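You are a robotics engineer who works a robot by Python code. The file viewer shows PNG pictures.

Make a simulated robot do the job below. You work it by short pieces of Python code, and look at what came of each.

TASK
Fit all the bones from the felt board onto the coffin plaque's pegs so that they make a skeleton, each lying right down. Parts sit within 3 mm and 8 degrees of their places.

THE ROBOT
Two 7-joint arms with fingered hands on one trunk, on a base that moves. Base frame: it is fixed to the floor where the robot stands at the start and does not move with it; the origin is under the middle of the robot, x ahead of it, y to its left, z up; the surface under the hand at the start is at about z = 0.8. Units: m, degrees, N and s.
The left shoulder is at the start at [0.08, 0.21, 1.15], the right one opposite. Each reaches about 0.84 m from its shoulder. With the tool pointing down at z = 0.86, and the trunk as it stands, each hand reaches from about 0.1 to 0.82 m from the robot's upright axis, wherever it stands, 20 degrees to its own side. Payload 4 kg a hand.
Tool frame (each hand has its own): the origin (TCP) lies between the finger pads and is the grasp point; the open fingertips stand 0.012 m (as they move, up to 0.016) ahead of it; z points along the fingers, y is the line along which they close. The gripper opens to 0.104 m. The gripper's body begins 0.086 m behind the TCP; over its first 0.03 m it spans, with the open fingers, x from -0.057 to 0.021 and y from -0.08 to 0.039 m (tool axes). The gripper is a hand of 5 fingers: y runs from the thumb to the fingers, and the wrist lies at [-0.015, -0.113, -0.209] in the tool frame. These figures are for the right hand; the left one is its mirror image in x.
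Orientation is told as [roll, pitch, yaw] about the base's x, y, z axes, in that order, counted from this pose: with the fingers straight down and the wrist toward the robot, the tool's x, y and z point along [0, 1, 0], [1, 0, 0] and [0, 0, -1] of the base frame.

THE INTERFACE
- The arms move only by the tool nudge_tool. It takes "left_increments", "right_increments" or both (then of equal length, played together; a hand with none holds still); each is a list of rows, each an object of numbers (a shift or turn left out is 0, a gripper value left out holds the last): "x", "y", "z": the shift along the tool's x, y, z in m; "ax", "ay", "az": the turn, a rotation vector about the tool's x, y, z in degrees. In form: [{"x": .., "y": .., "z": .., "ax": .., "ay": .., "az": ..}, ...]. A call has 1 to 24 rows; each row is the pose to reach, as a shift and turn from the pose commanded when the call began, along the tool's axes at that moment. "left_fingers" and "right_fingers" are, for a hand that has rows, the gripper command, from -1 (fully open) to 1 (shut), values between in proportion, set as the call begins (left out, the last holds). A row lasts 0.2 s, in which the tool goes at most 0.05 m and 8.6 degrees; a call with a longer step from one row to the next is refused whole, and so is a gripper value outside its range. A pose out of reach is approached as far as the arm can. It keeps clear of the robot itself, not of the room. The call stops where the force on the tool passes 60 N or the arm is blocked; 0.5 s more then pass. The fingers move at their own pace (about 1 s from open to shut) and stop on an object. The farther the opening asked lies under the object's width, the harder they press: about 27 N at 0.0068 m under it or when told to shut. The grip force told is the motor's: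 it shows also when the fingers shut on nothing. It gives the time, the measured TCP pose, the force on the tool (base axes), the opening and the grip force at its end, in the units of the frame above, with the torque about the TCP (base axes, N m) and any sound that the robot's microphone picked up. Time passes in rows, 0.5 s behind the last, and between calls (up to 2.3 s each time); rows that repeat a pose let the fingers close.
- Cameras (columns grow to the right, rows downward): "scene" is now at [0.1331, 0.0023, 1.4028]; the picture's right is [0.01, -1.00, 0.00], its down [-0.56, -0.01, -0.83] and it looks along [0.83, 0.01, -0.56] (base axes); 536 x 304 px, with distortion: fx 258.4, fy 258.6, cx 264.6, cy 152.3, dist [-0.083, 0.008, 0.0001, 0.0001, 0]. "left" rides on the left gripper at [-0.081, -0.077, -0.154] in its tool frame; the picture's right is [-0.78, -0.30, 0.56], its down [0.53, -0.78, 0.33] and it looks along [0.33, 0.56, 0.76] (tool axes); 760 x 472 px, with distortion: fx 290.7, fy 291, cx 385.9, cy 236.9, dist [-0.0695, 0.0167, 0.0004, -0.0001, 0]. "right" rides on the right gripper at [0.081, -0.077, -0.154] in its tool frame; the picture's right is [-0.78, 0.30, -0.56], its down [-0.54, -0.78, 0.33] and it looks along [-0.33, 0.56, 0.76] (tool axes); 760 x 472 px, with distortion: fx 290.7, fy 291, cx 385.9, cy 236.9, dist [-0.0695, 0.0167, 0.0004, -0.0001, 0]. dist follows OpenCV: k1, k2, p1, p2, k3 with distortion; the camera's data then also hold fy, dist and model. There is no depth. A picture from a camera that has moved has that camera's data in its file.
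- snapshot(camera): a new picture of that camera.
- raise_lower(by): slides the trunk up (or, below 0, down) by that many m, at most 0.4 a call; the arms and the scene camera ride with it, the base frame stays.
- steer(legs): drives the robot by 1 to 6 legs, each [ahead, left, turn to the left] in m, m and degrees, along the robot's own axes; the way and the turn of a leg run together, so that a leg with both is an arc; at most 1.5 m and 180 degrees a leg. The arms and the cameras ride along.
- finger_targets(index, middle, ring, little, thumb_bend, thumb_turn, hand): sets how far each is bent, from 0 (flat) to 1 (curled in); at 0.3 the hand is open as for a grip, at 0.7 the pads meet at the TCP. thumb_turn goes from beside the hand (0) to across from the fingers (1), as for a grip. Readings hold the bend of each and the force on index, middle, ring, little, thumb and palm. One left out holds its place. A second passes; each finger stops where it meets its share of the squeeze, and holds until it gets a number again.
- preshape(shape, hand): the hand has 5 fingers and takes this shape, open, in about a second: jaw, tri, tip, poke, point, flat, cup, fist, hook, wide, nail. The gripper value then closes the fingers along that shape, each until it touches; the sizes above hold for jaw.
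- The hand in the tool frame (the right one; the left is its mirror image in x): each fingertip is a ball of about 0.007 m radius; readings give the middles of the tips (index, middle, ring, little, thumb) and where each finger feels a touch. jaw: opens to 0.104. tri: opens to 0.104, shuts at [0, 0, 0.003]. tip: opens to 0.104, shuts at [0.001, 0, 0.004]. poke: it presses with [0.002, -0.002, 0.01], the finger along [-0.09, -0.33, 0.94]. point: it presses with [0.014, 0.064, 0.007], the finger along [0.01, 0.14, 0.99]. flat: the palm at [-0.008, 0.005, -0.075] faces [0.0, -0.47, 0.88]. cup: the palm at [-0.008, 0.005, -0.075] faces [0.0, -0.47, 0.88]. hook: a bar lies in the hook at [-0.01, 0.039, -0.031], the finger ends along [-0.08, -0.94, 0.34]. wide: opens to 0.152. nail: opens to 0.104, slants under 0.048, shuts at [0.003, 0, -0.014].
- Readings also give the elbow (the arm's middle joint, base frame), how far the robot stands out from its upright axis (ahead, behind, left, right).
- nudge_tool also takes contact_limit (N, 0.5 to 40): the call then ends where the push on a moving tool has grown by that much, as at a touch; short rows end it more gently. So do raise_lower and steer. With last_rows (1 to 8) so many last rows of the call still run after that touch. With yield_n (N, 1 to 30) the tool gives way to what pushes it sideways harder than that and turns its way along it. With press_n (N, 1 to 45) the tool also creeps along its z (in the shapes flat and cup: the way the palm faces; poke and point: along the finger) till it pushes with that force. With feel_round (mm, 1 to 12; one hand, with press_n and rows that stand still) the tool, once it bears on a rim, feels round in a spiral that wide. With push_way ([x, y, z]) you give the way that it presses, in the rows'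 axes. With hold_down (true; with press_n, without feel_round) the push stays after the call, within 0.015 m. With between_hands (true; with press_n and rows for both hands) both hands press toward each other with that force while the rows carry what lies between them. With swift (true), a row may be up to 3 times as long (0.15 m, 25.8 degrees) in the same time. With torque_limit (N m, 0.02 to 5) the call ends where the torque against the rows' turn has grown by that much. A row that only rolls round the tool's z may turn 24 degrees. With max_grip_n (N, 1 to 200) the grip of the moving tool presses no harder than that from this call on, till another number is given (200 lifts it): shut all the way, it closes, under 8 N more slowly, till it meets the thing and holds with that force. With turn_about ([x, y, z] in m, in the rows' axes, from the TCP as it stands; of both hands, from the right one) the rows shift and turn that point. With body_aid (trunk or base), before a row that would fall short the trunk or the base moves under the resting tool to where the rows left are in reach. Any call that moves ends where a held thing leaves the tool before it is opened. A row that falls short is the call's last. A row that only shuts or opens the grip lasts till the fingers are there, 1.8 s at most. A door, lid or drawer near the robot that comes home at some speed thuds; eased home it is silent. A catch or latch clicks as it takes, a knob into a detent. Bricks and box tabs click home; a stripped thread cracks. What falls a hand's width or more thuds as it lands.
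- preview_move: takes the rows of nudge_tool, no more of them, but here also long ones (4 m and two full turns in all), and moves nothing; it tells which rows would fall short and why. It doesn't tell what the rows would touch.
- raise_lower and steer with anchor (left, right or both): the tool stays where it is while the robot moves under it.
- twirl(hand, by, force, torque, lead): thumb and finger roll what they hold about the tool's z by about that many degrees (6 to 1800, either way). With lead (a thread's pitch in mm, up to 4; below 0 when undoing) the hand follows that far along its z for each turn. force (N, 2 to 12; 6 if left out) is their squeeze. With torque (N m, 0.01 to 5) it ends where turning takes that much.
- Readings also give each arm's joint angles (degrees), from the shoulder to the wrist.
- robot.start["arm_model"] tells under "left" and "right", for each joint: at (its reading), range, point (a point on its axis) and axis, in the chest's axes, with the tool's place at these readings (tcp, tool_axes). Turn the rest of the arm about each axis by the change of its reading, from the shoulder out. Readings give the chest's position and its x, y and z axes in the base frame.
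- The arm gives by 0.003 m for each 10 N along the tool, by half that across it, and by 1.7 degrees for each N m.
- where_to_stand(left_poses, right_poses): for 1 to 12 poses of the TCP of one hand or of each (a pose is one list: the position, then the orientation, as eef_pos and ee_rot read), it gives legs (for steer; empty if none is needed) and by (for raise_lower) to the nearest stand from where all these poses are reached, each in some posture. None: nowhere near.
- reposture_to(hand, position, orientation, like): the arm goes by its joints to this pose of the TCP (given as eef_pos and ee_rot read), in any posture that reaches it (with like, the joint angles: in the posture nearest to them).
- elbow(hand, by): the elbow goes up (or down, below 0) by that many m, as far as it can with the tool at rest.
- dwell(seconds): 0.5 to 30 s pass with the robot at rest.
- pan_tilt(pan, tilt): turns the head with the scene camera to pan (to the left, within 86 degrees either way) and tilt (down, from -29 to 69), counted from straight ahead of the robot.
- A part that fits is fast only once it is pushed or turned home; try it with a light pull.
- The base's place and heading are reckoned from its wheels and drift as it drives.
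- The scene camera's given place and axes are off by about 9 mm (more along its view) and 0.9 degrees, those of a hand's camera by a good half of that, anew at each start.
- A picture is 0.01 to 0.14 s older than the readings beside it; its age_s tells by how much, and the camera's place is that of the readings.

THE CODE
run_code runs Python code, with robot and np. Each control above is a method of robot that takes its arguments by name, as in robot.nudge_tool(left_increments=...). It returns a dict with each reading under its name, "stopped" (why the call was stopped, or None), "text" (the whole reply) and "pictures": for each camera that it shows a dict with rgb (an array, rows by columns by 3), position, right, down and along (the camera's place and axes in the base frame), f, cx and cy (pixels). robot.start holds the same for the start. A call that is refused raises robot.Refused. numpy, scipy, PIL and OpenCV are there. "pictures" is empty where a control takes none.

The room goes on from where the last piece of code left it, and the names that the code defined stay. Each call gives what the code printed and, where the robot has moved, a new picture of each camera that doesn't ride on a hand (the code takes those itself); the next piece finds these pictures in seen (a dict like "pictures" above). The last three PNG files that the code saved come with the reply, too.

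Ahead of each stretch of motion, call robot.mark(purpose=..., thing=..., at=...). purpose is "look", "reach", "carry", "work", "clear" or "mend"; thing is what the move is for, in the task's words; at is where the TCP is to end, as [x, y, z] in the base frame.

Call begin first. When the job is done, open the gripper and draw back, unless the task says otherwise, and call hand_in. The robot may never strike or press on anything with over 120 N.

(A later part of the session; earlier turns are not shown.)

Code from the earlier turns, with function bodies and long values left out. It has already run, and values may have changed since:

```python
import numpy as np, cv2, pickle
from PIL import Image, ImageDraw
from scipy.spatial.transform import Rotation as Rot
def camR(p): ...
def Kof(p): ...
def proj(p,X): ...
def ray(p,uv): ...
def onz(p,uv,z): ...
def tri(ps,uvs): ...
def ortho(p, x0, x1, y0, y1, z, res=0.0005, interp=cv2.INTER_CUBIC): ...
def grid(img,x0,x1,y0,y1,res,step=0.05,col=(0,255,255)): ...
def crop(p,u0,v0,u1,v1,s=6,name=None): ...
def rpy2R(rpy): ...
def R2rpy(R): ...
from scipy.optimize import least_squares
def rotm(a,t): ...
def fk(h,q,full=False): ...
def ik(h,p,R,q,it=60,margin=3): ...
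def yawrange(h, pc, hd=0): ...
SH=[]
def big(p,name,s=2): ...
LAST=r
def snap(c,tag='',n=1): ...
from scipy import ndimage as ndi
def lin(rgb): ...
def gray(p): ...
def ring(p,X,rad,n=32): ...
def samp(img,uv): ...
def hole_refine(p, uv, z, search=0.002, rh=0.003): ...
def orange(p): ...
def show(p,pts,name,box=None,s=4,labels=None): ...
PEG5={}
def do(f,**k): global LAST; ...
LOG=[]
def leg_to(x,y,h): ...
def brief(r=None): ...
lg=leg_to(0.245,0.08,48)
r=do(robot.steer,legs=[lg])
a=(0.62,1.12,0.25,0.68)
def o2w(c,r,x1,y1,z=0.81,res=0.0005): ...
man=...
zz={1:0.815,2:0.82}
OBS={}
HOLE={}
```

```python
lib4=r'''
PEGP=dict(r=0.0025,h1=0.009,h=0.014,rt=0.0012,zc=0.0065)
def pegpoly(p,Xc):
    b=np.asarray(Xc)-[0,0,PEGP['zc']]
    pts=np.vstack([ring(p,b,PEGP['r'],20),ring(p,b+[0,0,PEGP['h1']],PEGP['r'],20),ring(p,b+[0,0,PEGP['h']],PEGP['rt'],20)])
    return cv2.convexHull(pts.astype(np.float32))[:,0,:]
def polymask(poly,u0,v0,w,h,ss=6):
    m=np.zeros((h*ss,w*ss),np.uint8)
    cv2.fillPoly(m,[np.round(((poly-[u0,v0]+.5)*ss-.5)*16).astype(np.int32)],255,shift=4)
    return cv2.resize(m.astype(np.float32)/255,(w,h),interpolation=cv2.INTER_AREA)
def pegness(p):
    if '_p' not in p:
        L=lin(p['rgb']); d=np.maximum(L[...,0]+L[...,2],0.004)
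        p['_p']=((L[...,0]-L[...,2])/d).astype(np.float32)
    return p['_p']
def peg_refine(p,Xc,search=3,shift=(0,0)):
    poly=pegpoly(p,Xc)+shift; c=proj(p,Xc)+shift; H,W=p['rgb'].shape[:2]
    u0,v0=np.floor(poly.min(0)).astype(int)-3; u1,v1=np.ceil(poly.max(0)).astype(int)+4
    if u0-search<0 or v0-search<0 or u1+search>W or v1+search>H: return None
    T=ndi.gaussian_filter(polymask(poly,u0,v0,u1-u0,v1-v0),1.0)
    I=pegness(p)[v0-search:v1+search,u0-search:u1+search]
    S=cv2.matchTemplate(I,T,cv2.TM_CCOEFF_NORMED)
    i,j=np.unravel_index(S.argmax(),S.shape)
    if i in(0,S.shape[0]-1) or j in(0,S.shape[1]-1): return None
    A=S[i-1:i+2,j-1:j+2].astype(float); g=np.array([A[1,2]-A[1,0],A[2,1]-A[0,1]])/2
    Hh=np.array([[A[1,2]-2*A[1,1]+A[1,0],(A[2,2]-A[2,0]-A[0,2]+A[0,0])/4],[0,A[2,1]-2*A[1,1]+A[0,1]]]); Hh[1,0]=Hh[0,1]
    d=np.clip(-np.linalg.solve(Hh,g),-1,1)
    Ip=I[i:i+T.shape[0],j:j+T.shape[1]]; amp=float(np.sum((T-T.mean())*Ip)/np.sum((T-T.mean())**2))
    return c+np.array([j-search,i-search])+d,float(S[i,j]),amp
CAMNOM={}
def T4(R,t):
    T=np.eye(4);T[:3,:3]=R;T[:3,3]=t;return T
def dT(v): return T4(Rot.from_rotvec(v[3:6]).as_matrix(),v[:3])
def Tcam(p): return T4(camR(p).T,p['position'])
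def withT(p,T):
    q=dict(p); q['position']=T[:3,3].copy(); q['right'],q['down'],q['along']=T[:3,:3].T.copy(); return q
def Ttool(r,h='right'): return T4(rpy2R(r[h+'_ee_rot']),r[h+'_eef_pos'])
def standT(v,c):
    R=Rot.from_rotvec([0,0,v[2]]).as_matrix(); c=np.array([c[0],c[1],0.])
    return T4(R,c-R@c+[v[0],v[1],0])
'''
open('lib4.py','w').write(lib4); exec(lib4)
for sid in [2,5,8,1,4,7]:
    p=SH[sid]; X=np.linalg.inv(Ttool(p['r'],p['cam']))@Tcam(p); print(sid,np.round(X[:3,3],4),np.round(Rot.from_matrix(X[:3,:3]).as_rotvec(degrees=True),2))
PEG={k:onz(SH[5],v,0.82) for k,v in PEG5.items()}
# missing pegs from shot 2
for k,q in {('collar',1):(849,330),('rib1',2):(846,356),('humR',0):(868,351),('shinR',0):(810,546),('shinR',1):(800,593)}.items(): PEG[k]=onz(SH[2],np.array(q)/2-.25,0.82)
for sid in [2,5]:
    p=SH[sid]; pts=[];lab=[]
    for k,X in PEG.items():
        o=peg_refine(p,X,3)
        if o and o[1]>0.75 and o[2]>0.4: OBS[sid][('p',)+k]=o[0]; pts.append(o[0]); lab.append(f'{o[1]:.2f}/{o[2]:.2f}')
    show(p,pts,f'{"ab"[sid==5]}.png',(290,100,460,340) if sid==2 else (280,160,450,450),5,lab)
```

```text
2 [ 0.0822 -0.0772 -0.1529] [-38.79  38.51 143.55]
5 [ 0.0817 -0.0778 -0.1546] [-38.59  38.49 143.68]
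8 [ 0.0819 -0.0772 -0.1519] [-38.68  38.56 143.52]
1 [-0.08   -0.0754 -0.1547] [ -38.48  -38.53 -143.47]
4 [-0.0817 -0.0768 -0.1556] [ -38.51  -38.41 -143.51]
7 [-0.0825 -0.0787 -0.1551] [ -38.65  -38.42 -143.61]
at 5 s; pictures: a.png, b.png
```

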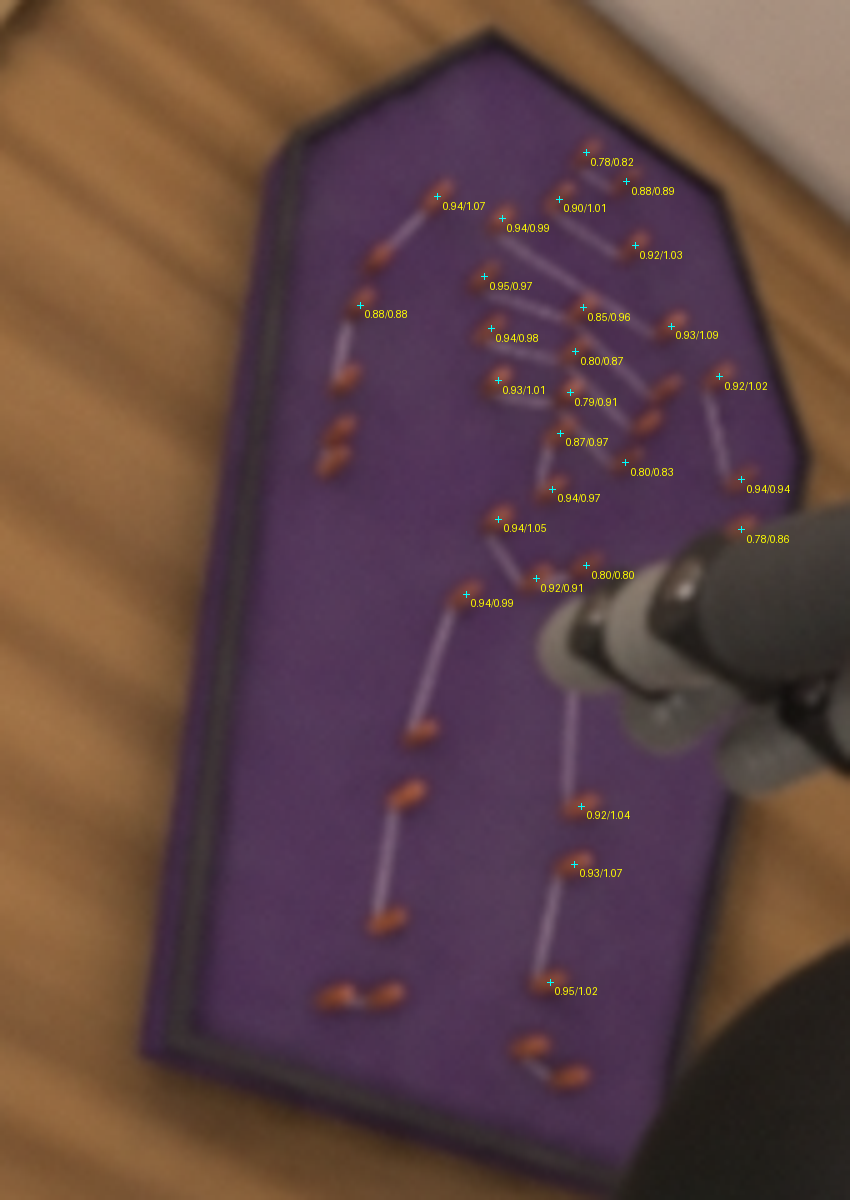

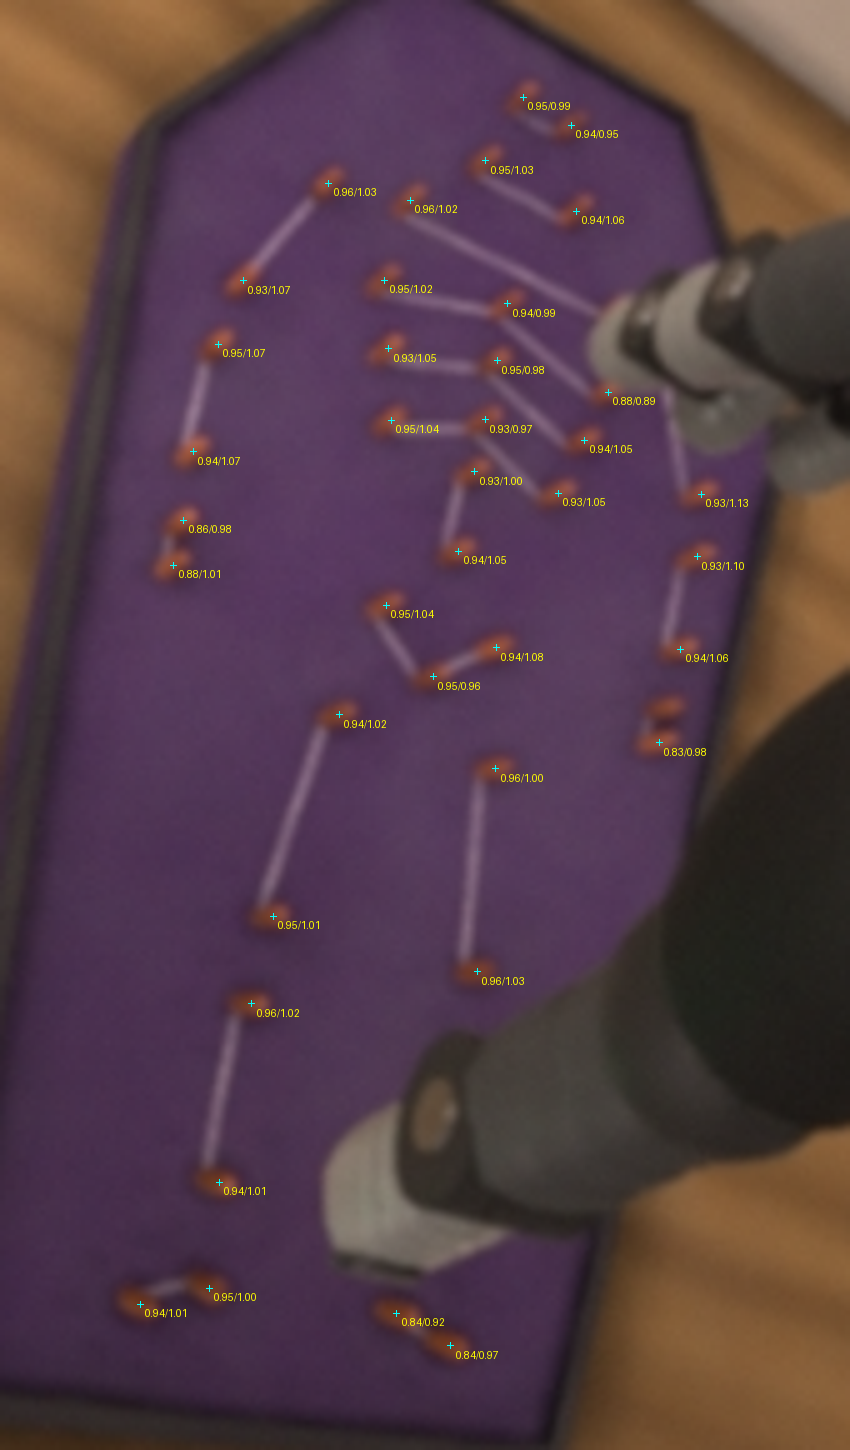

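```python
lib5=r'''
from scipy.sparse import lil_matrix
TNOM={'right':T4(Rot.from_rotvec([-38.65,38.5,143.56],degrees=True).as_matrix(),[0.081,-0.077,-0.154]),
      'left':T4(Rot.from_rotvec([-38.6,-38.48,-143.54],degrees=True).as_matrix(),[-0.081,-0.077,-0.154])}
def vlog(T): return np.r_[T[:3,3],Rot.from_matrix(T[:3,:3]).as_rotvec()]
def Tmeas(p):
    if '_Tm' not in p:
        A=Ttool(p['r'],p['cam']); B=Tcam(p)@np.linalg.inv(TNOM[p['cam']])
        p['_Tm']=A@dT(0.5*vlog(np.linalg.inv(A)@B))
    return p['_Tm']
def Ttrue(p):
    return standT(STAND[p['st']],STC[p['st']])@Tmeas(p)@dT(p.get('d',np.zeros(6)))
def cam(p):
    gray(p); pegness(p)
    return withT(p,Ttrue(p)@TNOM[p['cam']]@dT(HE[p['cam']]))
SIG=np.r_[[0.0007]*3,[np.radians(0.1)]*3]
def getX(k): return HOLE[k[1:]] if k[0]=='h' else PEG[k[1:]]
OWNZ={'humB','footB'}
def BA(sids,fixst=(2,),verbose=True,fixHE=False):
    keys=sorted({k for s in sids for k in OBS[s]}); sts=sorted({SH[s]['st'] for s in sids}-set(fixst))
    idx={};x0=[];sc=[]
    def add(n,v,s): idx[n]=np.arange(len(x0),len(x0)+len(v)); x0.extend(v); sc.extend(s)
    for c in HE: add(('he',c),HE[c],[1e-3]*3+[3e-3]*3)
    add('z',[ZZ['h'],ZZ['p']],[1e-3]*2)
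    for s in sts: add(('st',s),STAND[s],[1e-3,1e-3,2e-3])
    for s in sids: add(('d',s),SH[s].get('d',np.zeros(6)),SIG)
    for k in keys:
        X=getX(k); add(k,[X[0],X[1],X[2]-ZZ[k[0]]],[1e-3]*3)
    x0=np.array(x0); HE0={c:HE[c].copy() for c in HE}
    KI={s:np.array([idx[k] for k in OBS[s]]) for s in sids}; KT={s:np.array([0 if k[0]=='h' else 1 for k in OBS[s]]) for s in sids}
    UV={s:np.array(list(OBS[s].values())) for s in sids}
    zi=np.array([idx[k][2] for k in keys]); zs=np.array([0.003 if (k[0]=='h' and k[1] in OWNZ) else 0.00005 for k in keys])
    def rs(x,s):
        p=SH[s]; st=x[idx[('st',p['st'])]] if p['st'] in sts else STAND[p['st']]
        T=standT(st,STC[p['st']])@Tmeas(p)@dT(x[idx[('d',s)]])@TNOM[p['cam']]@dT(x[idx[('he',p['cam'])]])
        X=x[KI[s]].copy(); X[:,2]+=x[idx['z']][KT[s]]
        return (proj(withT(p,T),X)-UV[s]).ravel()
    def rob(e): return e/(1+(e/2.5)**2)**0.25
    def res(x):
        out=[rob(rs(x,s)/0.15) for s in sids]
        for s in sids: out.append(x[idx[('d',s)]]/SIG)
        for s in sts: out.append(x[idx[('st',s)]]/[0.01,0.01,0.02])
        for c in HE: out.append((x[idx[('he',c)]]-HE0[c])/1e-6 if fixHE else x[idx[('he',c)]]/np.r_[0.003,0.003,0.005,[np.radians(0.4)]*3])
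        out.append(x[zi]/zs); return np.concatenate(out)
    n=len(res(x0)); Sp=lil_matrix((n,len(x0)),dtype=int); r=0
    for s in sids:
        p=SH[s]; com=np.r_[idx[('d',s)],idx[('he',p['cam'])],idx['z'],idx.get(('st',p['st']),[])].astype(int)
        for ki in KI[s]:
            for a in (0,1): Sp[r,np.r_[com,ki]]=1; r+=1
    for i in np.concatenate([idx[('d',s)] for s in sids]+[idx[('st',s)] for s in sts]+[idx[('he',c)] for c in HE]+[zi]): Sp[r,i]=1; r+=1
    from scipy.optimize._numdiff import approx_derivative, group_columns
    Sp=Sp.tocsr(); gr=group_columns(Sp); x=x0.copy(); lam=1e-6
    for it in range(25):
        f=res(x); J=approx_derivative(res,x,method='2-point',abs_step=1e-7,sparsity=(Sp,gr))
        Hh=(J.T@J).toarray(); g=J.T@f
        for t in range(8):
            dx=-np.linalg.solve(Hh+lam*np.diag(np.diag(Hh))+1e-2*np.eye(len(x)),g); f2=res(x+dx)
            if f2@f2<f@f: lam/=10; break
            lam=max(lam*10,1e-7)
        else: break
        x+=dx
        if f@f-f2@f2<1e-3: break
    C=np.linalg.inv(Hh+1e-2*np.eye(len(x))); sd=np.sqrt(np.diag(C))
    for c in HE: HE[c]=x[idx[('he',c)]]
    ZZ['h'],ZZ['p']=x[idx['z']]
    for s in sts: STAND[s]=x[idx[('st',s)]]
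    for s in sids: SH[s]['d']=x[idx[('d',s)]]
    for k in keys:
        X=x[idx[k]].copy(); X[2]+=ZZ[k[0]]; (HOLE if k[0]=='h' else PEG)[k[1:]]=X
    f6=lambda v:np.round(np.r_[v[:3]*1000,np.degrees(v[3:])],2)
    if verbose:
        for c in HE: print('HE',c,f6(HE[c]),'sd',f6(sd[idx[('he',c)]]))
        print('z',{k:round(float(v),4) for k,v in ZZ.items()},np.round(sd[idx['z']],4),'stands',{s:np.round(STAND[s]*[1000,1000,57.3],2).tolist() for s in sts})
        for s in sids:
            e=rs(x,s); print(s,SH[s]['cam'],SH[s]['tag'],len(e)//2,'rms %.2f max %.2f'%(np.sqrt(np.mean(e**2)),np.abs(e).max()),f6(SH[s]['d']))
    return C,idx
'''
open('lib5.py','w').write(lib5); exec(lib5)
for i in range(9): SH[i]['st']=i//3
STAND={i:np.zeros(3) for i in range(3)}; STC={i:SH[3*i]['r']['robot x, y, heading'][:2] for i in range(3)}
HE={'left':np.zeros(6),'right':np.zeros(6)}; ZZ={'h':0.81,'p':0.82}
C,idx=BA([1,2,4,5,7,8])
```

```text
HE left [ 5.66  0.24 -3.19  0.44  0.71  0.28] sd [2.46 2.41 3.27 0.18 0.16 0.22]
HE right [-0.05 -5.16 -2.41  0.21 -0.29 -0.29] sd [2.67 2.32 4.01 0.18 0.17 0.21]
z {'h': 0.8198, 'p': 0.827} [0.007 0.007] stands {0: [-8.78, -9.72, 0.12], 1: [-4.88, -10.72, 0.23]}
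1 left start 29 rms 2.87 max 5.96 [-0.27  0.03  0.17  0.05  0.02 -0.02]
2 right start 42 rms 1.34 max 4.76 [ 0.22 -0.07 -0.31  0.    0.02  0.01]
4 left leg1 30 rms 3.60 max 7.46 [ 0.3  -0.34  0.11  0.03 -0.02  0.01]
5 right leg1 53 rms 1.12 max 5.48 [-0.35  0.32  0.52  0.03 -0.06  0.01]
7 left stand1 12 rms 4.34 max 7.81 [-0.28  0.17 -0.16 -0.08 -0.01  0.05]
8 right stand1 29 rms 0.03 max 0.15 [ 0.3  -0.05 -0.33 -0.02  0.04 -0.05]
at 5 s; pictures: none, as the robot has not moved
```

```python
lib5=lib5.replace("def rob(e): return e/(1+(e/2.5)**2)**0.25","def rob(e): return e*Wt(e)").replace("def BA(sids,fixst=(2,),verbose=True,fixHE=False):","def BA(sids,fixst=(2,),verbose=True,fixHE=False):")
lib5=lib5.replace("    def rob(e): return e*Wt(e)\n","    WT={s:np.ones(2*len(UV[s])) for s in sids}\n").replace("out=[rob(rs(x,s)/0.15) for s in sids]","out=[WT[s]*rs(x,s)/0.15 for s in sids]")
lib5=lib5.replace("        f=res(x); J=approx","        if it>=4:\n            for s in sids:\n                e=np.linalg.norm(rs(x,s).reshape(-1,2),axis=1); WT[s]=np.repeat(1/np.sqrt(1+(e/0.35)**2),2)\n        f=res(x); J=approx").replace("range(25)","range(10)").replace("        else: break\n        x+=dx\n        if f@f-f2@f2<1e-3: break\n","        else: continue\n        x+=dx\n")
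open('lib5.py','w').write(lib5); exec(lib5)
C,idx=BA([1,2,4,5,7,8])
def lens(D):
    out={}
    for n in sorted({k[0] for k in D}):
        X=[D[(n,i)] for i in range(3) if (n,i) in D]
        print(n,np.round([x[:2] for x in X],4).tolist(),round(X[0][2],4),[float(round(1000*np.linalg.norm((X[i]-X[i-1])[:2]),1)) for i in range(len(X) if len(X)>2 else 1)])
lens(HOLE); lens(PEG)
```

```text
HE left [ 3.    0.93 -2.89  0.44  0.48  0.19] sd [2.4  2.36 3.21 0.17 0.12 0.21]
HE right [ 0.15 -3.06 -0.29  0.22 -0.49 -0.11] sd [2.64 2.26 3.97 0.17 0.14 0.21]
z {'h': 0.8191, 'p': 0.8245} [0.0069 0.0068] stands {0: [-5.64, -2.1, 0.02], 1: [-1.54, -3.31, 0.11]}
1 left start 29 rms 0.08 max 0.19 [-0.45 -0.17  0.17  0.05 -0.01  0.02]
2 right start 42 rms 0.15 max 0.60 [ 0.44  0.14 -0.52 -0.01  0.04  0.02]
4 left leg1 30 rms 0.06 max 0.13 [ 0.25 -0.17  0.09  0.03  0.04  0.03]
5 right leg1 53 rms 0.06 max 0.16 [-0.27  0.16  0.38  0.02 -0.03 -0.02]
7 left stand1 12 rms 0.03 max 0.05 [ 0.08  0.22 -0.2  -0.09 -0.04 -0.01]
8 right stand1 29 rms 0.06 max 0.34 [-0.08 -0.18  0.08  0.    0.01 -0.02]
collar [[0.8712, 0.4129], [0.9309, 0.3475]] 0.8191 [88.5]
femA [[0.8558, 0.0889], [0.8972, 0.0477]] 0.8191 [58.4]
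femB [[0.8276, 0.5082], [0.8806, 0.4838]] 0.8191 [58.3]
footA [[0.7282, 0.3102], [0.7113, 0.3079]] 0.8191 [17.0]
footB [[0.6739, 0.5629], [0.6909, 0.5625]] 0.819 [17.0]
foreA [[0.8071, 0.3649], [0.8341, 0.3422]] 0.8191 [35.3]
foreB [[1.0016, 0.2079], [1.0343, 0.2205]] 0.8191 [35.1]
handA [[0.7228, 0.3826], [0.7322, 0.375]] 0.8191 [12.1]
handB [[0.9583, 0.5286], [0.9527, 0.539]] 0.8191 [11.8]
humA [[1.018, 0.3093], [1.0013, 0.2618]] 0.8191 [50.3]
humB [[1.0517, 0.5739], [1.0248, 0.5314]] 0.8191 [50.3]
jaw [[0.6929, 0.1894], [0.726, 0.1671]] 0.8191 [39.9]
pelvis [[0.8898, 0.2435], [0.8761, 0.2216], [0.8517, 0.2301]] 0.8191 [40.4, 25.8, 25.8]
rib1 [[0.9664, 0.4117], [1.0082, 0.3874], [1.0285, 0.344]] 0.8191 [91.8, 48.3, 47.9]
rib2 [[0.7909, 0.2595], [0.7888, 0.218], [0.7604, 0.1876]] 0.8191 [78.1, 41.5, 41.6]
rib3 [[0.7253, 0.09], [0.7601, 0.0935], [0.7864, 0.0703]] 0.8191 [64.2, 35.0, 35.0]
shinA [[0.8979, 0.1729], [0.895, 0.1307]] 0.8191 [42.3]
shinB [[0.7051, 0.5108], [0.7214, 0.4718]] 0.8191 [42.2]
skull [[0.9893, 0.1263], [1.0093, 0.1169]] 0.8191 [22.2]
spine [[0.7608, 0.5377], [0.786, 0.5251]] 0.8191 [28.2]
collar [[0.9544, -0.1809], [0.971, -0.2685]] 0.8245 [89.2]
femL [[0.7848, -0.2293], [0.7267, -0.2341]] 0.8245 [58.3]
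femR [[0.7942, -0.2827], [0.7381, -0.2988]] 0.8245 [58.4]
footL [[0.6411, -0.2555], [0.6329, -0.2403]] 0.8245 [17.3]
footR [[0.6509, -0.3079], [0.6485, -0.3265]] 0.8245 [18.7]
foreL [[0.8659, -0.1479], [0.8315, -0.1566]] 0.8245 [35.5]
foreR [[0.899, -0.3308], [0.8641, -0.3346]] 0.8245 [35.0]
handL [[0.8117, -0.1634], [0.7987, -0.1667]] 0.8245 [13.4]
handR [[0.8415, -0.3412], [0.8299, -0.3365]] 0.82 [12.6]
humL [[0.9399, -0.1536], [0.8898, -0.145]] 0.8245 [50.8]
humR [[0.9658, -0.2989], [0.9226, -0.3246]] 0.8245 [50.2]
jaw [[0.9891, -0.1991], [0.9966, -0.2388]] 0.8245 [40.5]
pelvis [[0.8218, -0.2296], [0.8097, -0.2523], [0.829, -0.2691]] 0.8245 [40.1, 25.7, 25.6]
rib1 [[0.9204, -0.1851], [0.9425, -0.228], [0.9361, -0.2758]] 0.8245 [92.1, 48.3, 48.2]
rib2 [[0.8991, -0.1963], [0.9196, -0.2324], [0.9132, -0.2736]] 0.8245 [78.6, 41.5, 41.7]
rib3 [[0.8773, -0.2072], [0.8974, -0.2367], [0.8889, -0.2709]] 0.8245 [64.7, 35.7, 35.3]
shinL [[0.7046, -0.2379], [0.6634, -0.2478]] 0.8245 [42.4]
shinR [[0.7168, -0.3033], [0.674, -0.3079]] 0.8245 [43.0]
skull [[1.0261, -0.2015], [1.0297, -0.2237]] 0.8245 [22.5]
spine [[0.878, -0.24], [0.8505, -0.2452]] 0.8245 [28.0]
at 5 s; pictures: none, as the robot has not moved
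```

```python
lib6=r'''
def pose(x,y,z,yaw,roll=0,pitch=0): return T4(rpy2R([roll,pitch,yaw]),[x,y,z])
def show_pose(T): return np.round(T[:3,3],4).tolist()+np.round(R2rpy(T[:3,:3]),2).tolist()
CUR={'st':2}
def Sw(): return standT(STAND[CUR['st']],STC[CUR['st']])   # odometry -> map
def path(T0,T1,ctrl=(),v=0.042,w=7.5,rot=None,nmin=2,rspan=(0,1)):
    # Bezier through control points, eased; rot: forced yaw change in degrees
    Pts=np.array([T0[:3,3],*ctrl,T1[:3,3]]); from math import comb
    n=len(Pts)-1; t=np.linspace(0,1,400)
    B=sum(comb(n,i)*((1-t)**(n-i)*t**i)[:,None]*Pts[i] for i in range(n+1))
    s=np.r_[0,np.cumsum(np.linalg.norm(np.diff(B,axis=0),axis=1))]; L=s[-1]; s=s/L if L>1e-9 else t
    if rot is None:
        rv=Rot.from_matrix(T1[:3,:3]@T0[:3,:3].T).as_rotvec(); rz=0.
    else:
        rz=np.radians(rot); rv=Rot.from_matrix(Rot.from_rotvec([0,0,-rz]).as_matrix()@T1[:3,:3]@T0[:3,:3].T).as_rotvec()
    def at(u):
        a=np.clip((u-rspan[0])/(rspan[1]-rspan[0]),0,1)
        return T4((Rot.from_rotvec([0,0,rz*a])*Rot.from_rotvec(rv*a)).as_matrix()@T0[:3,:3],[np.interp(u,s,B[:,k]) for k in range(3)])
    for N in range(nmin,80):
        k=np.arange(N)+0.5; sp=np.minimum(1,np.minimum((k+0.4)/1.8,(N-k+0.1)/2.4)); u=np.cumsum(sp)/sp.sum()
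        Ts=[at(x) for x in u]; d=[vlog(np.linalg.inv(a)@b) for a,b in zip([T0]+Ts[:-1],Ts)]
        if max(np.linalg.norm(x[:3]) for x in d)<=v and max(np.linalg.norm(x[3:]) for x in d)<=np.radians(w): return Ts
def rows_of(T0,Ts):
    out=[]
    for T in Ts:
        d=vlog(np.linalg.inv(T0)@T); out.append(dict(zip(['x','y','z','ax','ay','az'],[float(a) for a in np.r_[d[:3],np.degrees(d[3:])]])))
    return out
def run(Ts,fingers=None,**k):
    # CUR['T']: estimate of the tool's pose in the map
    assert len(Ts)<=24,len(Ts)
    a=dict(right_increments=rows_of(CUR['T'],Ts),**k)
    if fingers is not None: a['right_fingers']=float(fingers)
    r=do(robot.nudge_tool,**a)
    M=Sw()@Ttool(r); e=vlog(np.linalg.inv(Ts[-1])@M)
    CUR['T']=Ts[-1].copy() if (not r['stopped'] and np.linalg.norm(e[:3])<0.004 and np.linalg.norm(e[3:])<0.02) else M
    print('run',len(Ts),'rows; stopped',r['stopped'],'| off(mm,deg)',np.round(np.r_[e[:3]*1000,np.degrees(e[3:])],1).tolist(),'| F',r['right_ft_force'],'gap',r['right_finger_gap'],'grip',r['right_grasp_force'],'q',r['right_joint angles'],'elb',r['right_elbow'],'t',r['clock'])
    for rp in r['pictures'].values(): pass
    return r
def preview(Ts): return robot.preview_move(right_increments=rows_of(CUR['T'],Ts))['text'].split('\nright fingertips')[0]
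def mark(purpose,thing,T):
    X=(np.linalg.inv(Sw())@T)[:3,3]; robot.mark(purpose=purpose,thing=thing,at=[round(float(x),4) for x in X])
def shot(tag,n=4,c='right'):
    p=snap(c,tag,n); p['st']=CUR['st']; return p
'''
open('lib6.py','w').write(lib6); exec(lib6)
T1=pose(0.875,0.175,0.95,3)
mark('reach','shin bone',T1)
r=do(robot.raise_lower,by=0.06); brief()
r=do(robot.preshape,shape='tip',hand='right'); brief(); print(r['right_bend'])
CUR['T']=Sw()@Ttool(r)
Ts=path(CUR['T'],T1); print(len(Ts),preview(Ts))
p=shot('tip open'); big(p,'right.png')
```

```text
stopped None;  clock 6.0;  eef_pos [0.747, 0.3817, 1.1082];  ee_rot [0.0, 0.2, 47.5];  ft_force [0.3, 0.1, -0.1];  torque [-0.01, 0.0, -0.02];  finger_gap 0.1035;  grasp_force 0.0;  finger forces [0.1, 0.1, 0.1, 0.0, 0.0, 0.0];  fingertips [[0.0056, 0.0579, 0.0028], [-0.0113, 0.0584, 0.0039], [-0.0282, 0.059, 0.0], [-0.0439, 0.057, -0.0195], [-0.0001, -0.0592, 0.0019]];  joint angles [9.2, 61.8, -17.8, 93.6, 14.1, -115.5, 15.3];  elbow [0.6593, 0.1539, 1.05];  robot x, y, heading [0.2477, 0.078, 47.7];  chest position [0.2472, 0.0847, 1.2091];
  stopped None;  clock 6.9;  eef_pos [0.7471, 0.3815, 1.1098];  ee_rot [0.0, 0.1, 47.5];  ft_force [-0.8, -0.4, 0.4];  torque [0.03, 0.04, 0.03];  finger_gap 0.0976;  grasp_force 0.1;  finger forces [0.0, 0.0, 0.0, 0.0, 0.1, 0.0];  fingertips [[-0.0002, 0.0579, 0.0017], [-0.0091, -0.0032, -0.0427], [-0.0262, -0.0077, -0.0496], [-0.0373, -0.009, -0.0554], [-0.0001, -0.0592, 0.0019]];  joint angles [9.2, 61.9, -17.8, 93.7, 14.1, -115.6, 15.3];  elbow [0.6596, 0.1518, 1.0512];  robot x, y, heading [0.2477, 0.0781, 47.7];  chest position [0.2471, 0.0847, 1.2091];
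[0.31, 0.9, 0.92, 0.92, 0.33, 0.97]
9 every row is in reach
at 9 s; pictures: scene, right.png
```

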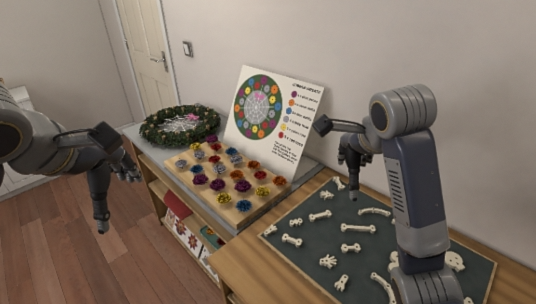

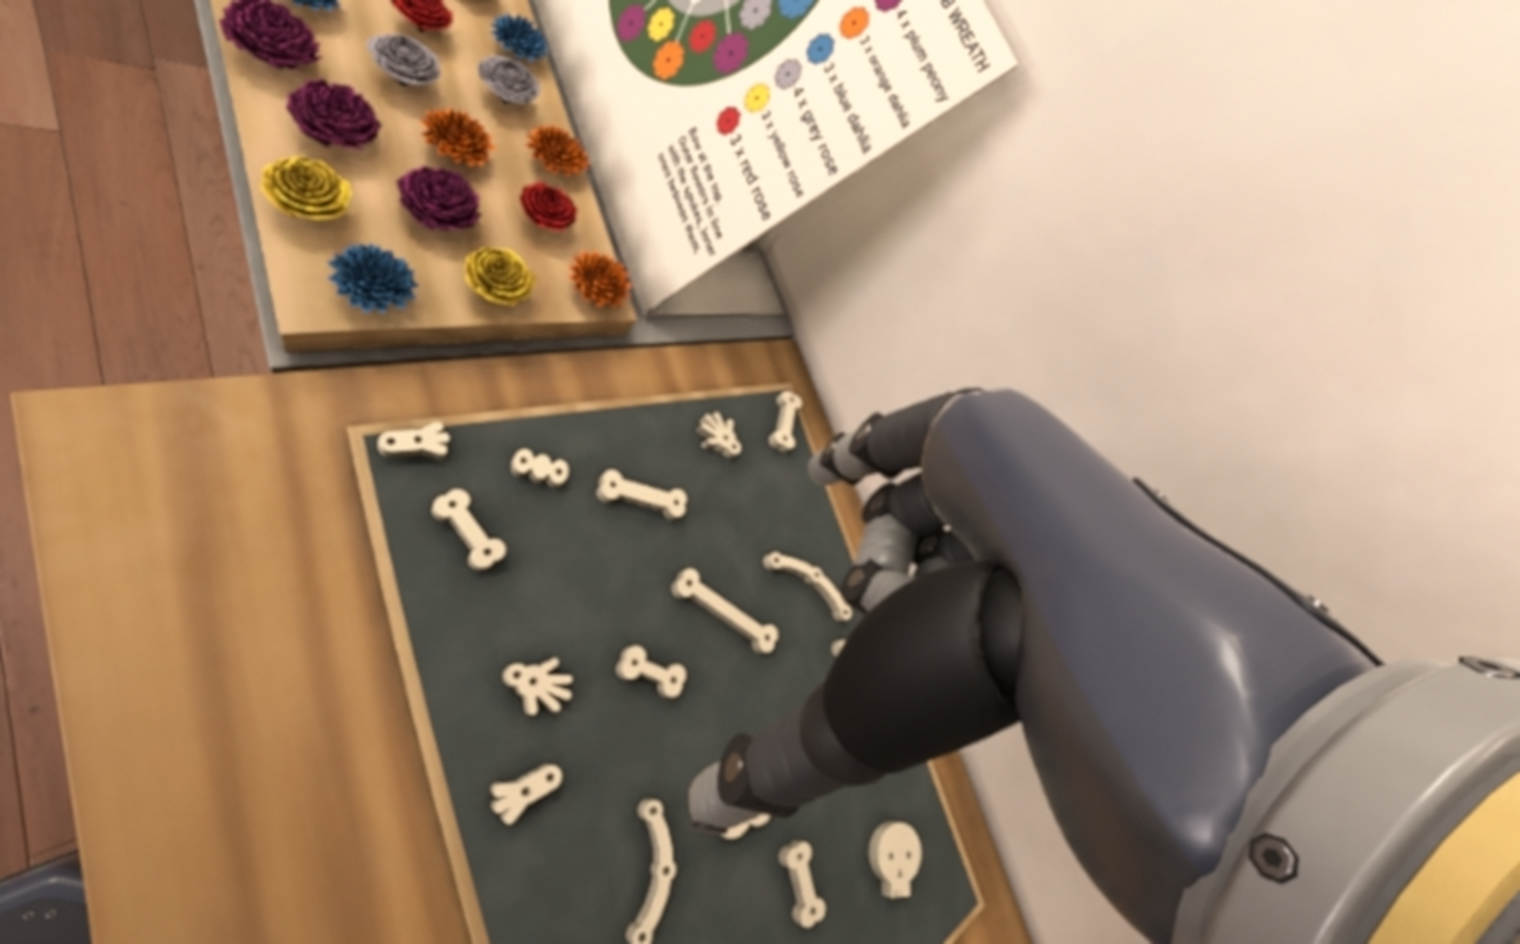

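```python
lib7=r'''
GONE=set()   # bones no longer on the felt
COVER=set()  # slots that carry a bone
def detect(p,holes=True,pegs=True,search=0.003,ps=4,maxd=0.55):
    q=cam(p); O={}; H,W=p['rgb'].shape[:2]
    if holes:
        for k,X in HOLE.items():
            if k[0] in GONE: continue
            uv=proj(q,X)
            if not(8<uv[0]<W-8 and 8<uv[1]<H-8) or np.linalg.norm(X-q['position'])>maxd: continue
            u2,s,mr,e=hole_refine(q,uv,X[2],search)
            if not e and s>0.12 and mr>0.6: O[('h',)+k]=u2
    if pegs:
        for k,X in PEG.items():
            if k[0] in COVER or np.linalg.norm(X-q['position'])>maxd: continue
            o=peg_refine(q,X,ps)
            if o and o[1]>0.82 and 0.7<o[2]<1.4: O[('p',)+k]=o[0]
    OBS[p['id']]=O; return O
def localize(p,stand=False,sig=None,verbose=True,keep=0.8):
    O=OBS[p['id']]; ks=list(O); X=np.array([getX(k) for k in ks]); UV=np.array([O[k] for k in ks]); w=np.ones(len(ks))
    Cc=TNOM[p['cam']]@dT(HE[p['cam']]); s=p['st']; sig=SIG if sig is None else sig
    def e(x): return proj(withT(p,standT(x[6:] if stand else STAND[s],STC[s])@Tmeas(p)@dT(x[:6])@Cc),X)-UV
    x=np.r_[p.get('d',np.zeros(6)),STAND[s]]; s0=STAND[s].copy()
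    for it in range(5):
        x=least_squares(lambda x:np.r_[(w[:,None]*e(x)).ravel()/0.15,x[:6]/sig,(x[6:]-s0)/[0.02,0.02,0.03]],x,x_scale=1e-3).x
        n=np.linalg.norm(e(x),axis=1); w=1/np.sqrt(1+(n/0.35)**2)
    p['d']=x[:6]
    if stand: STAND[s]=x[6:]
    for k,a in zip(ks,n):
        if a>keep: del O[k]
    if verbose: print('loc',p['id'],len(O),'of',len(ks),'rms %.2f'%np.sqrt(np.mean(n[n<=keep]**2)),'d',np.round(np.r_[x[:3]*1000,np.degrees(x[3:6])],2).tolist(),'T',show_pose(Ttrue(p)))
def see(p,stand=False,search=0.003,ps=4):
    detect(p,search=search,ps=ps); localize(p,stand,verbose=False); detect(p,search=0.0012,ps=2); localize(p,stand); return p
def gv(gap): return float(np.clip(1-2*gap/0.104,-1,1))
'''
open('lib7.py','w').write(lib7); exec(lib7)
see(SH[9])
r=run(Ts,fingers=gv(0.028)); print(r['right_fingertips'],r['chest position'])
p=shot('way in shinA'); see(p,search=0.004)
show(p,list(OBS[p['id']].values()),'right.png',s=2)
```

```text
loc 9 18 of 18 rms 0.09 d [0.48, -0.29, -0.17, 0.02, 0.05, 0.01] T [0.7467, 0.383, 1.1099, 0.03, 0.13, 47.53]
run 9 rows; stopped None | off(mm,deg) [0.6, 0.1, -0.9, 0.2, 0.0, 0.0] | F [0.7, 0.0, 0.2] gap 0.0267 grip 0.0 q [33.1, 31.7, -15.5, 102.0, -7.8, -99.3, 23.5] elb [0.5923, 0.0294, 0.9424] t 13.5
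[[0.0, 0.0211, 0.0042], [-0.0092, -0.0045, -0.0469], [-0.0253, -0.0069, -0.0551], [-0.0369, -0.0079, -0.0629], [0.0003, -0.0216, 0.0036]] [0.2464, 0.0842, 1.2096]
loc 10 26 of 26 rms 0.22 d [-0.22, 2.02, 0.73, -0.01, 0.13, -0.0] T [0.8773, 0.1757, 0.9497, 0.11, 0.18, 3.01]
at 14 s; pictures: scene, right.png
```

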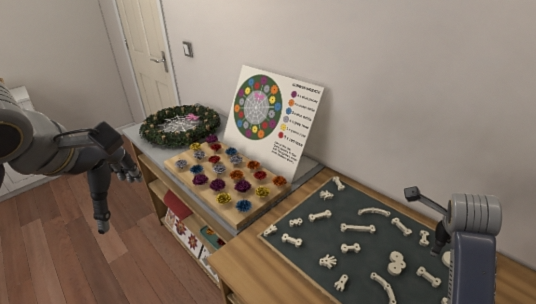

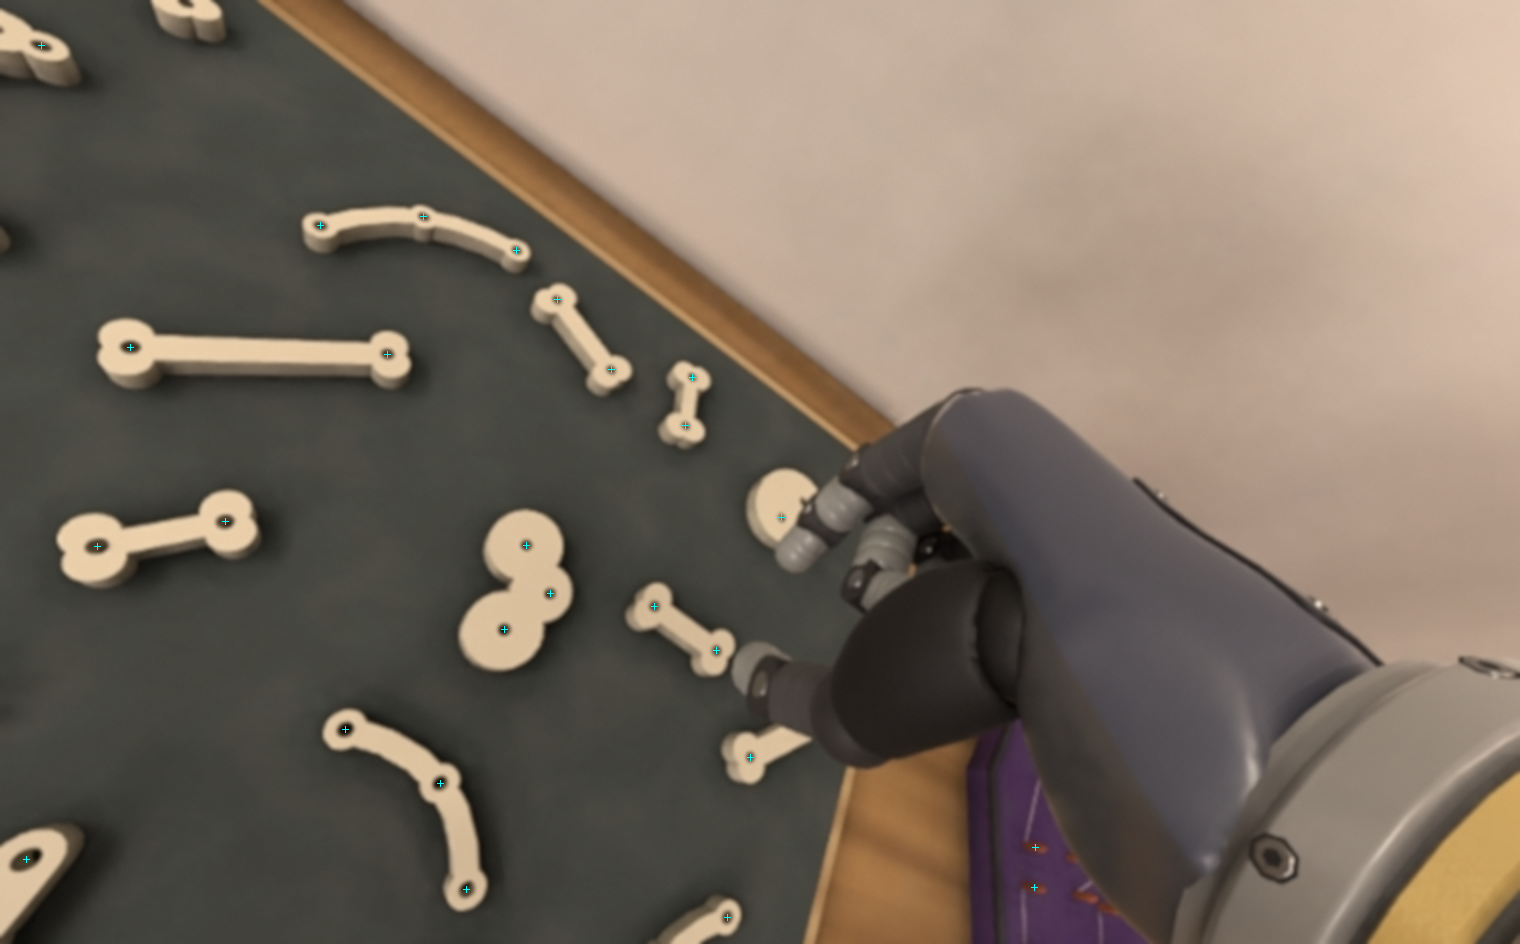

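```python
C,idx=BA([1,2,4,5,7,8,9,10])
q=cam(SH[10]); T=Ttrue(SH[10]); tips=np.array(SH[10]['r']['right_fingertips'])
W=tips@T[:3,:3].T+T[:3,3]
def ballpoly(q,X,r):
    d=X-q['position']; d/=np.linalg.norm(d); a=np.cross(d,[0,0,1.]); a/=np.linalg.norm(a); b=np.cross(d,a); t=np.linspace(0,2*np.pi,40)
    return proj(q,X+r*(np.outer(np.cos(t),a)+np.outer(np.sin(t),b)))
def draw(p,polys,name,box,s=8,cols=None):
    im=crop(p,*box,s); d=ImageDraw.Draw(im)
    for i,pl in enumerate(polys):
        pl=(np.asarray(pl)-box[:2]+.5)*s; d.line([tuple(x) for x in pl]+[tuple(pl[0])],fill=(cols[i] if cols else (0,255,255)))
    if name: im.save(name)
    return im
draw(q,[ballpoly(q,W[0],0.007),ballpoly(q,W[4],0.0085),ballpoly(q,W[1],0.007)]+[ring(q,HOLE[('shinA',i)],0.003) for i in (0,1)],'a.png',(300,230,460,370))
pl=[]
for i in range(3):
    X=HOLE[('rib1',i)]; pl+= [ring(q,X,0.0062),ring(q,X-[0,0,0.009],0.0062),ring(q,X,0.003)]
draw(q,pl,'b.png',(140,90,280,145),10)
a=(0.74,0.96,0.1,0.46); grid(ortho(q,*a,ZZ['h'],0.00025),*a,0.00025,step=0.02).save('c.png')
```

```text
HE left [ 2.64  0.64 -2.38  0.47  0.48  0.2 ] sd [2.05 1.76 2.71 0.15 0.11 0.19]
HE right [-1.03 -3.77 -1.27  0.24 -0.53 -0.08] sd [1.82 1.53 2.63 0.14 0.1  0.19]
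z {'h': 0.822, 'p': 0.8273} [0.0037 0.0037] stands {0: [-5.63, -0.21, 0.05], 1: [-2.64, -1.35, 0.13]}
1 left start 29 rms 0.09 max 0.20 [-0.42 -0.2   0.19  0.05 -0.01  0.02]
2 right start 42 rms 0.15 max 0.61 [ 0.42  0.17 -0.55  0.    0.01  0.02]
4 left leg1 30 rms 0.07 max 0.19 [ 0.29 -0.2   0.06  0.03  0.04  0.02]
5 right leg1 53 rms 0.06 max 0.16 [-0.3   0.19  0.4   0.02 -0.06 -0.01]
7 left stand1 12 rms 0.04 max 0.10 [ 0.02  0.31 -0.19 -0.08 -0.05 -0.01]
8 right stand1 29 rms 0.06 max 0.36 [-0.22 -0.12 -0.01 -0.02 -0.03 -0.03]
9 right tip open 18 rms 0.03 max 0.07 [ 0.27 -0.24  0.13  0.    0.02 -0.  ]
10 right way in shinA 26 rms 0.04 max 0.10 [-0.01  0.12 -0.03  0.01  0.08 -0.  ]
at 14 s; pictures: a.png, b.png, c.png
```

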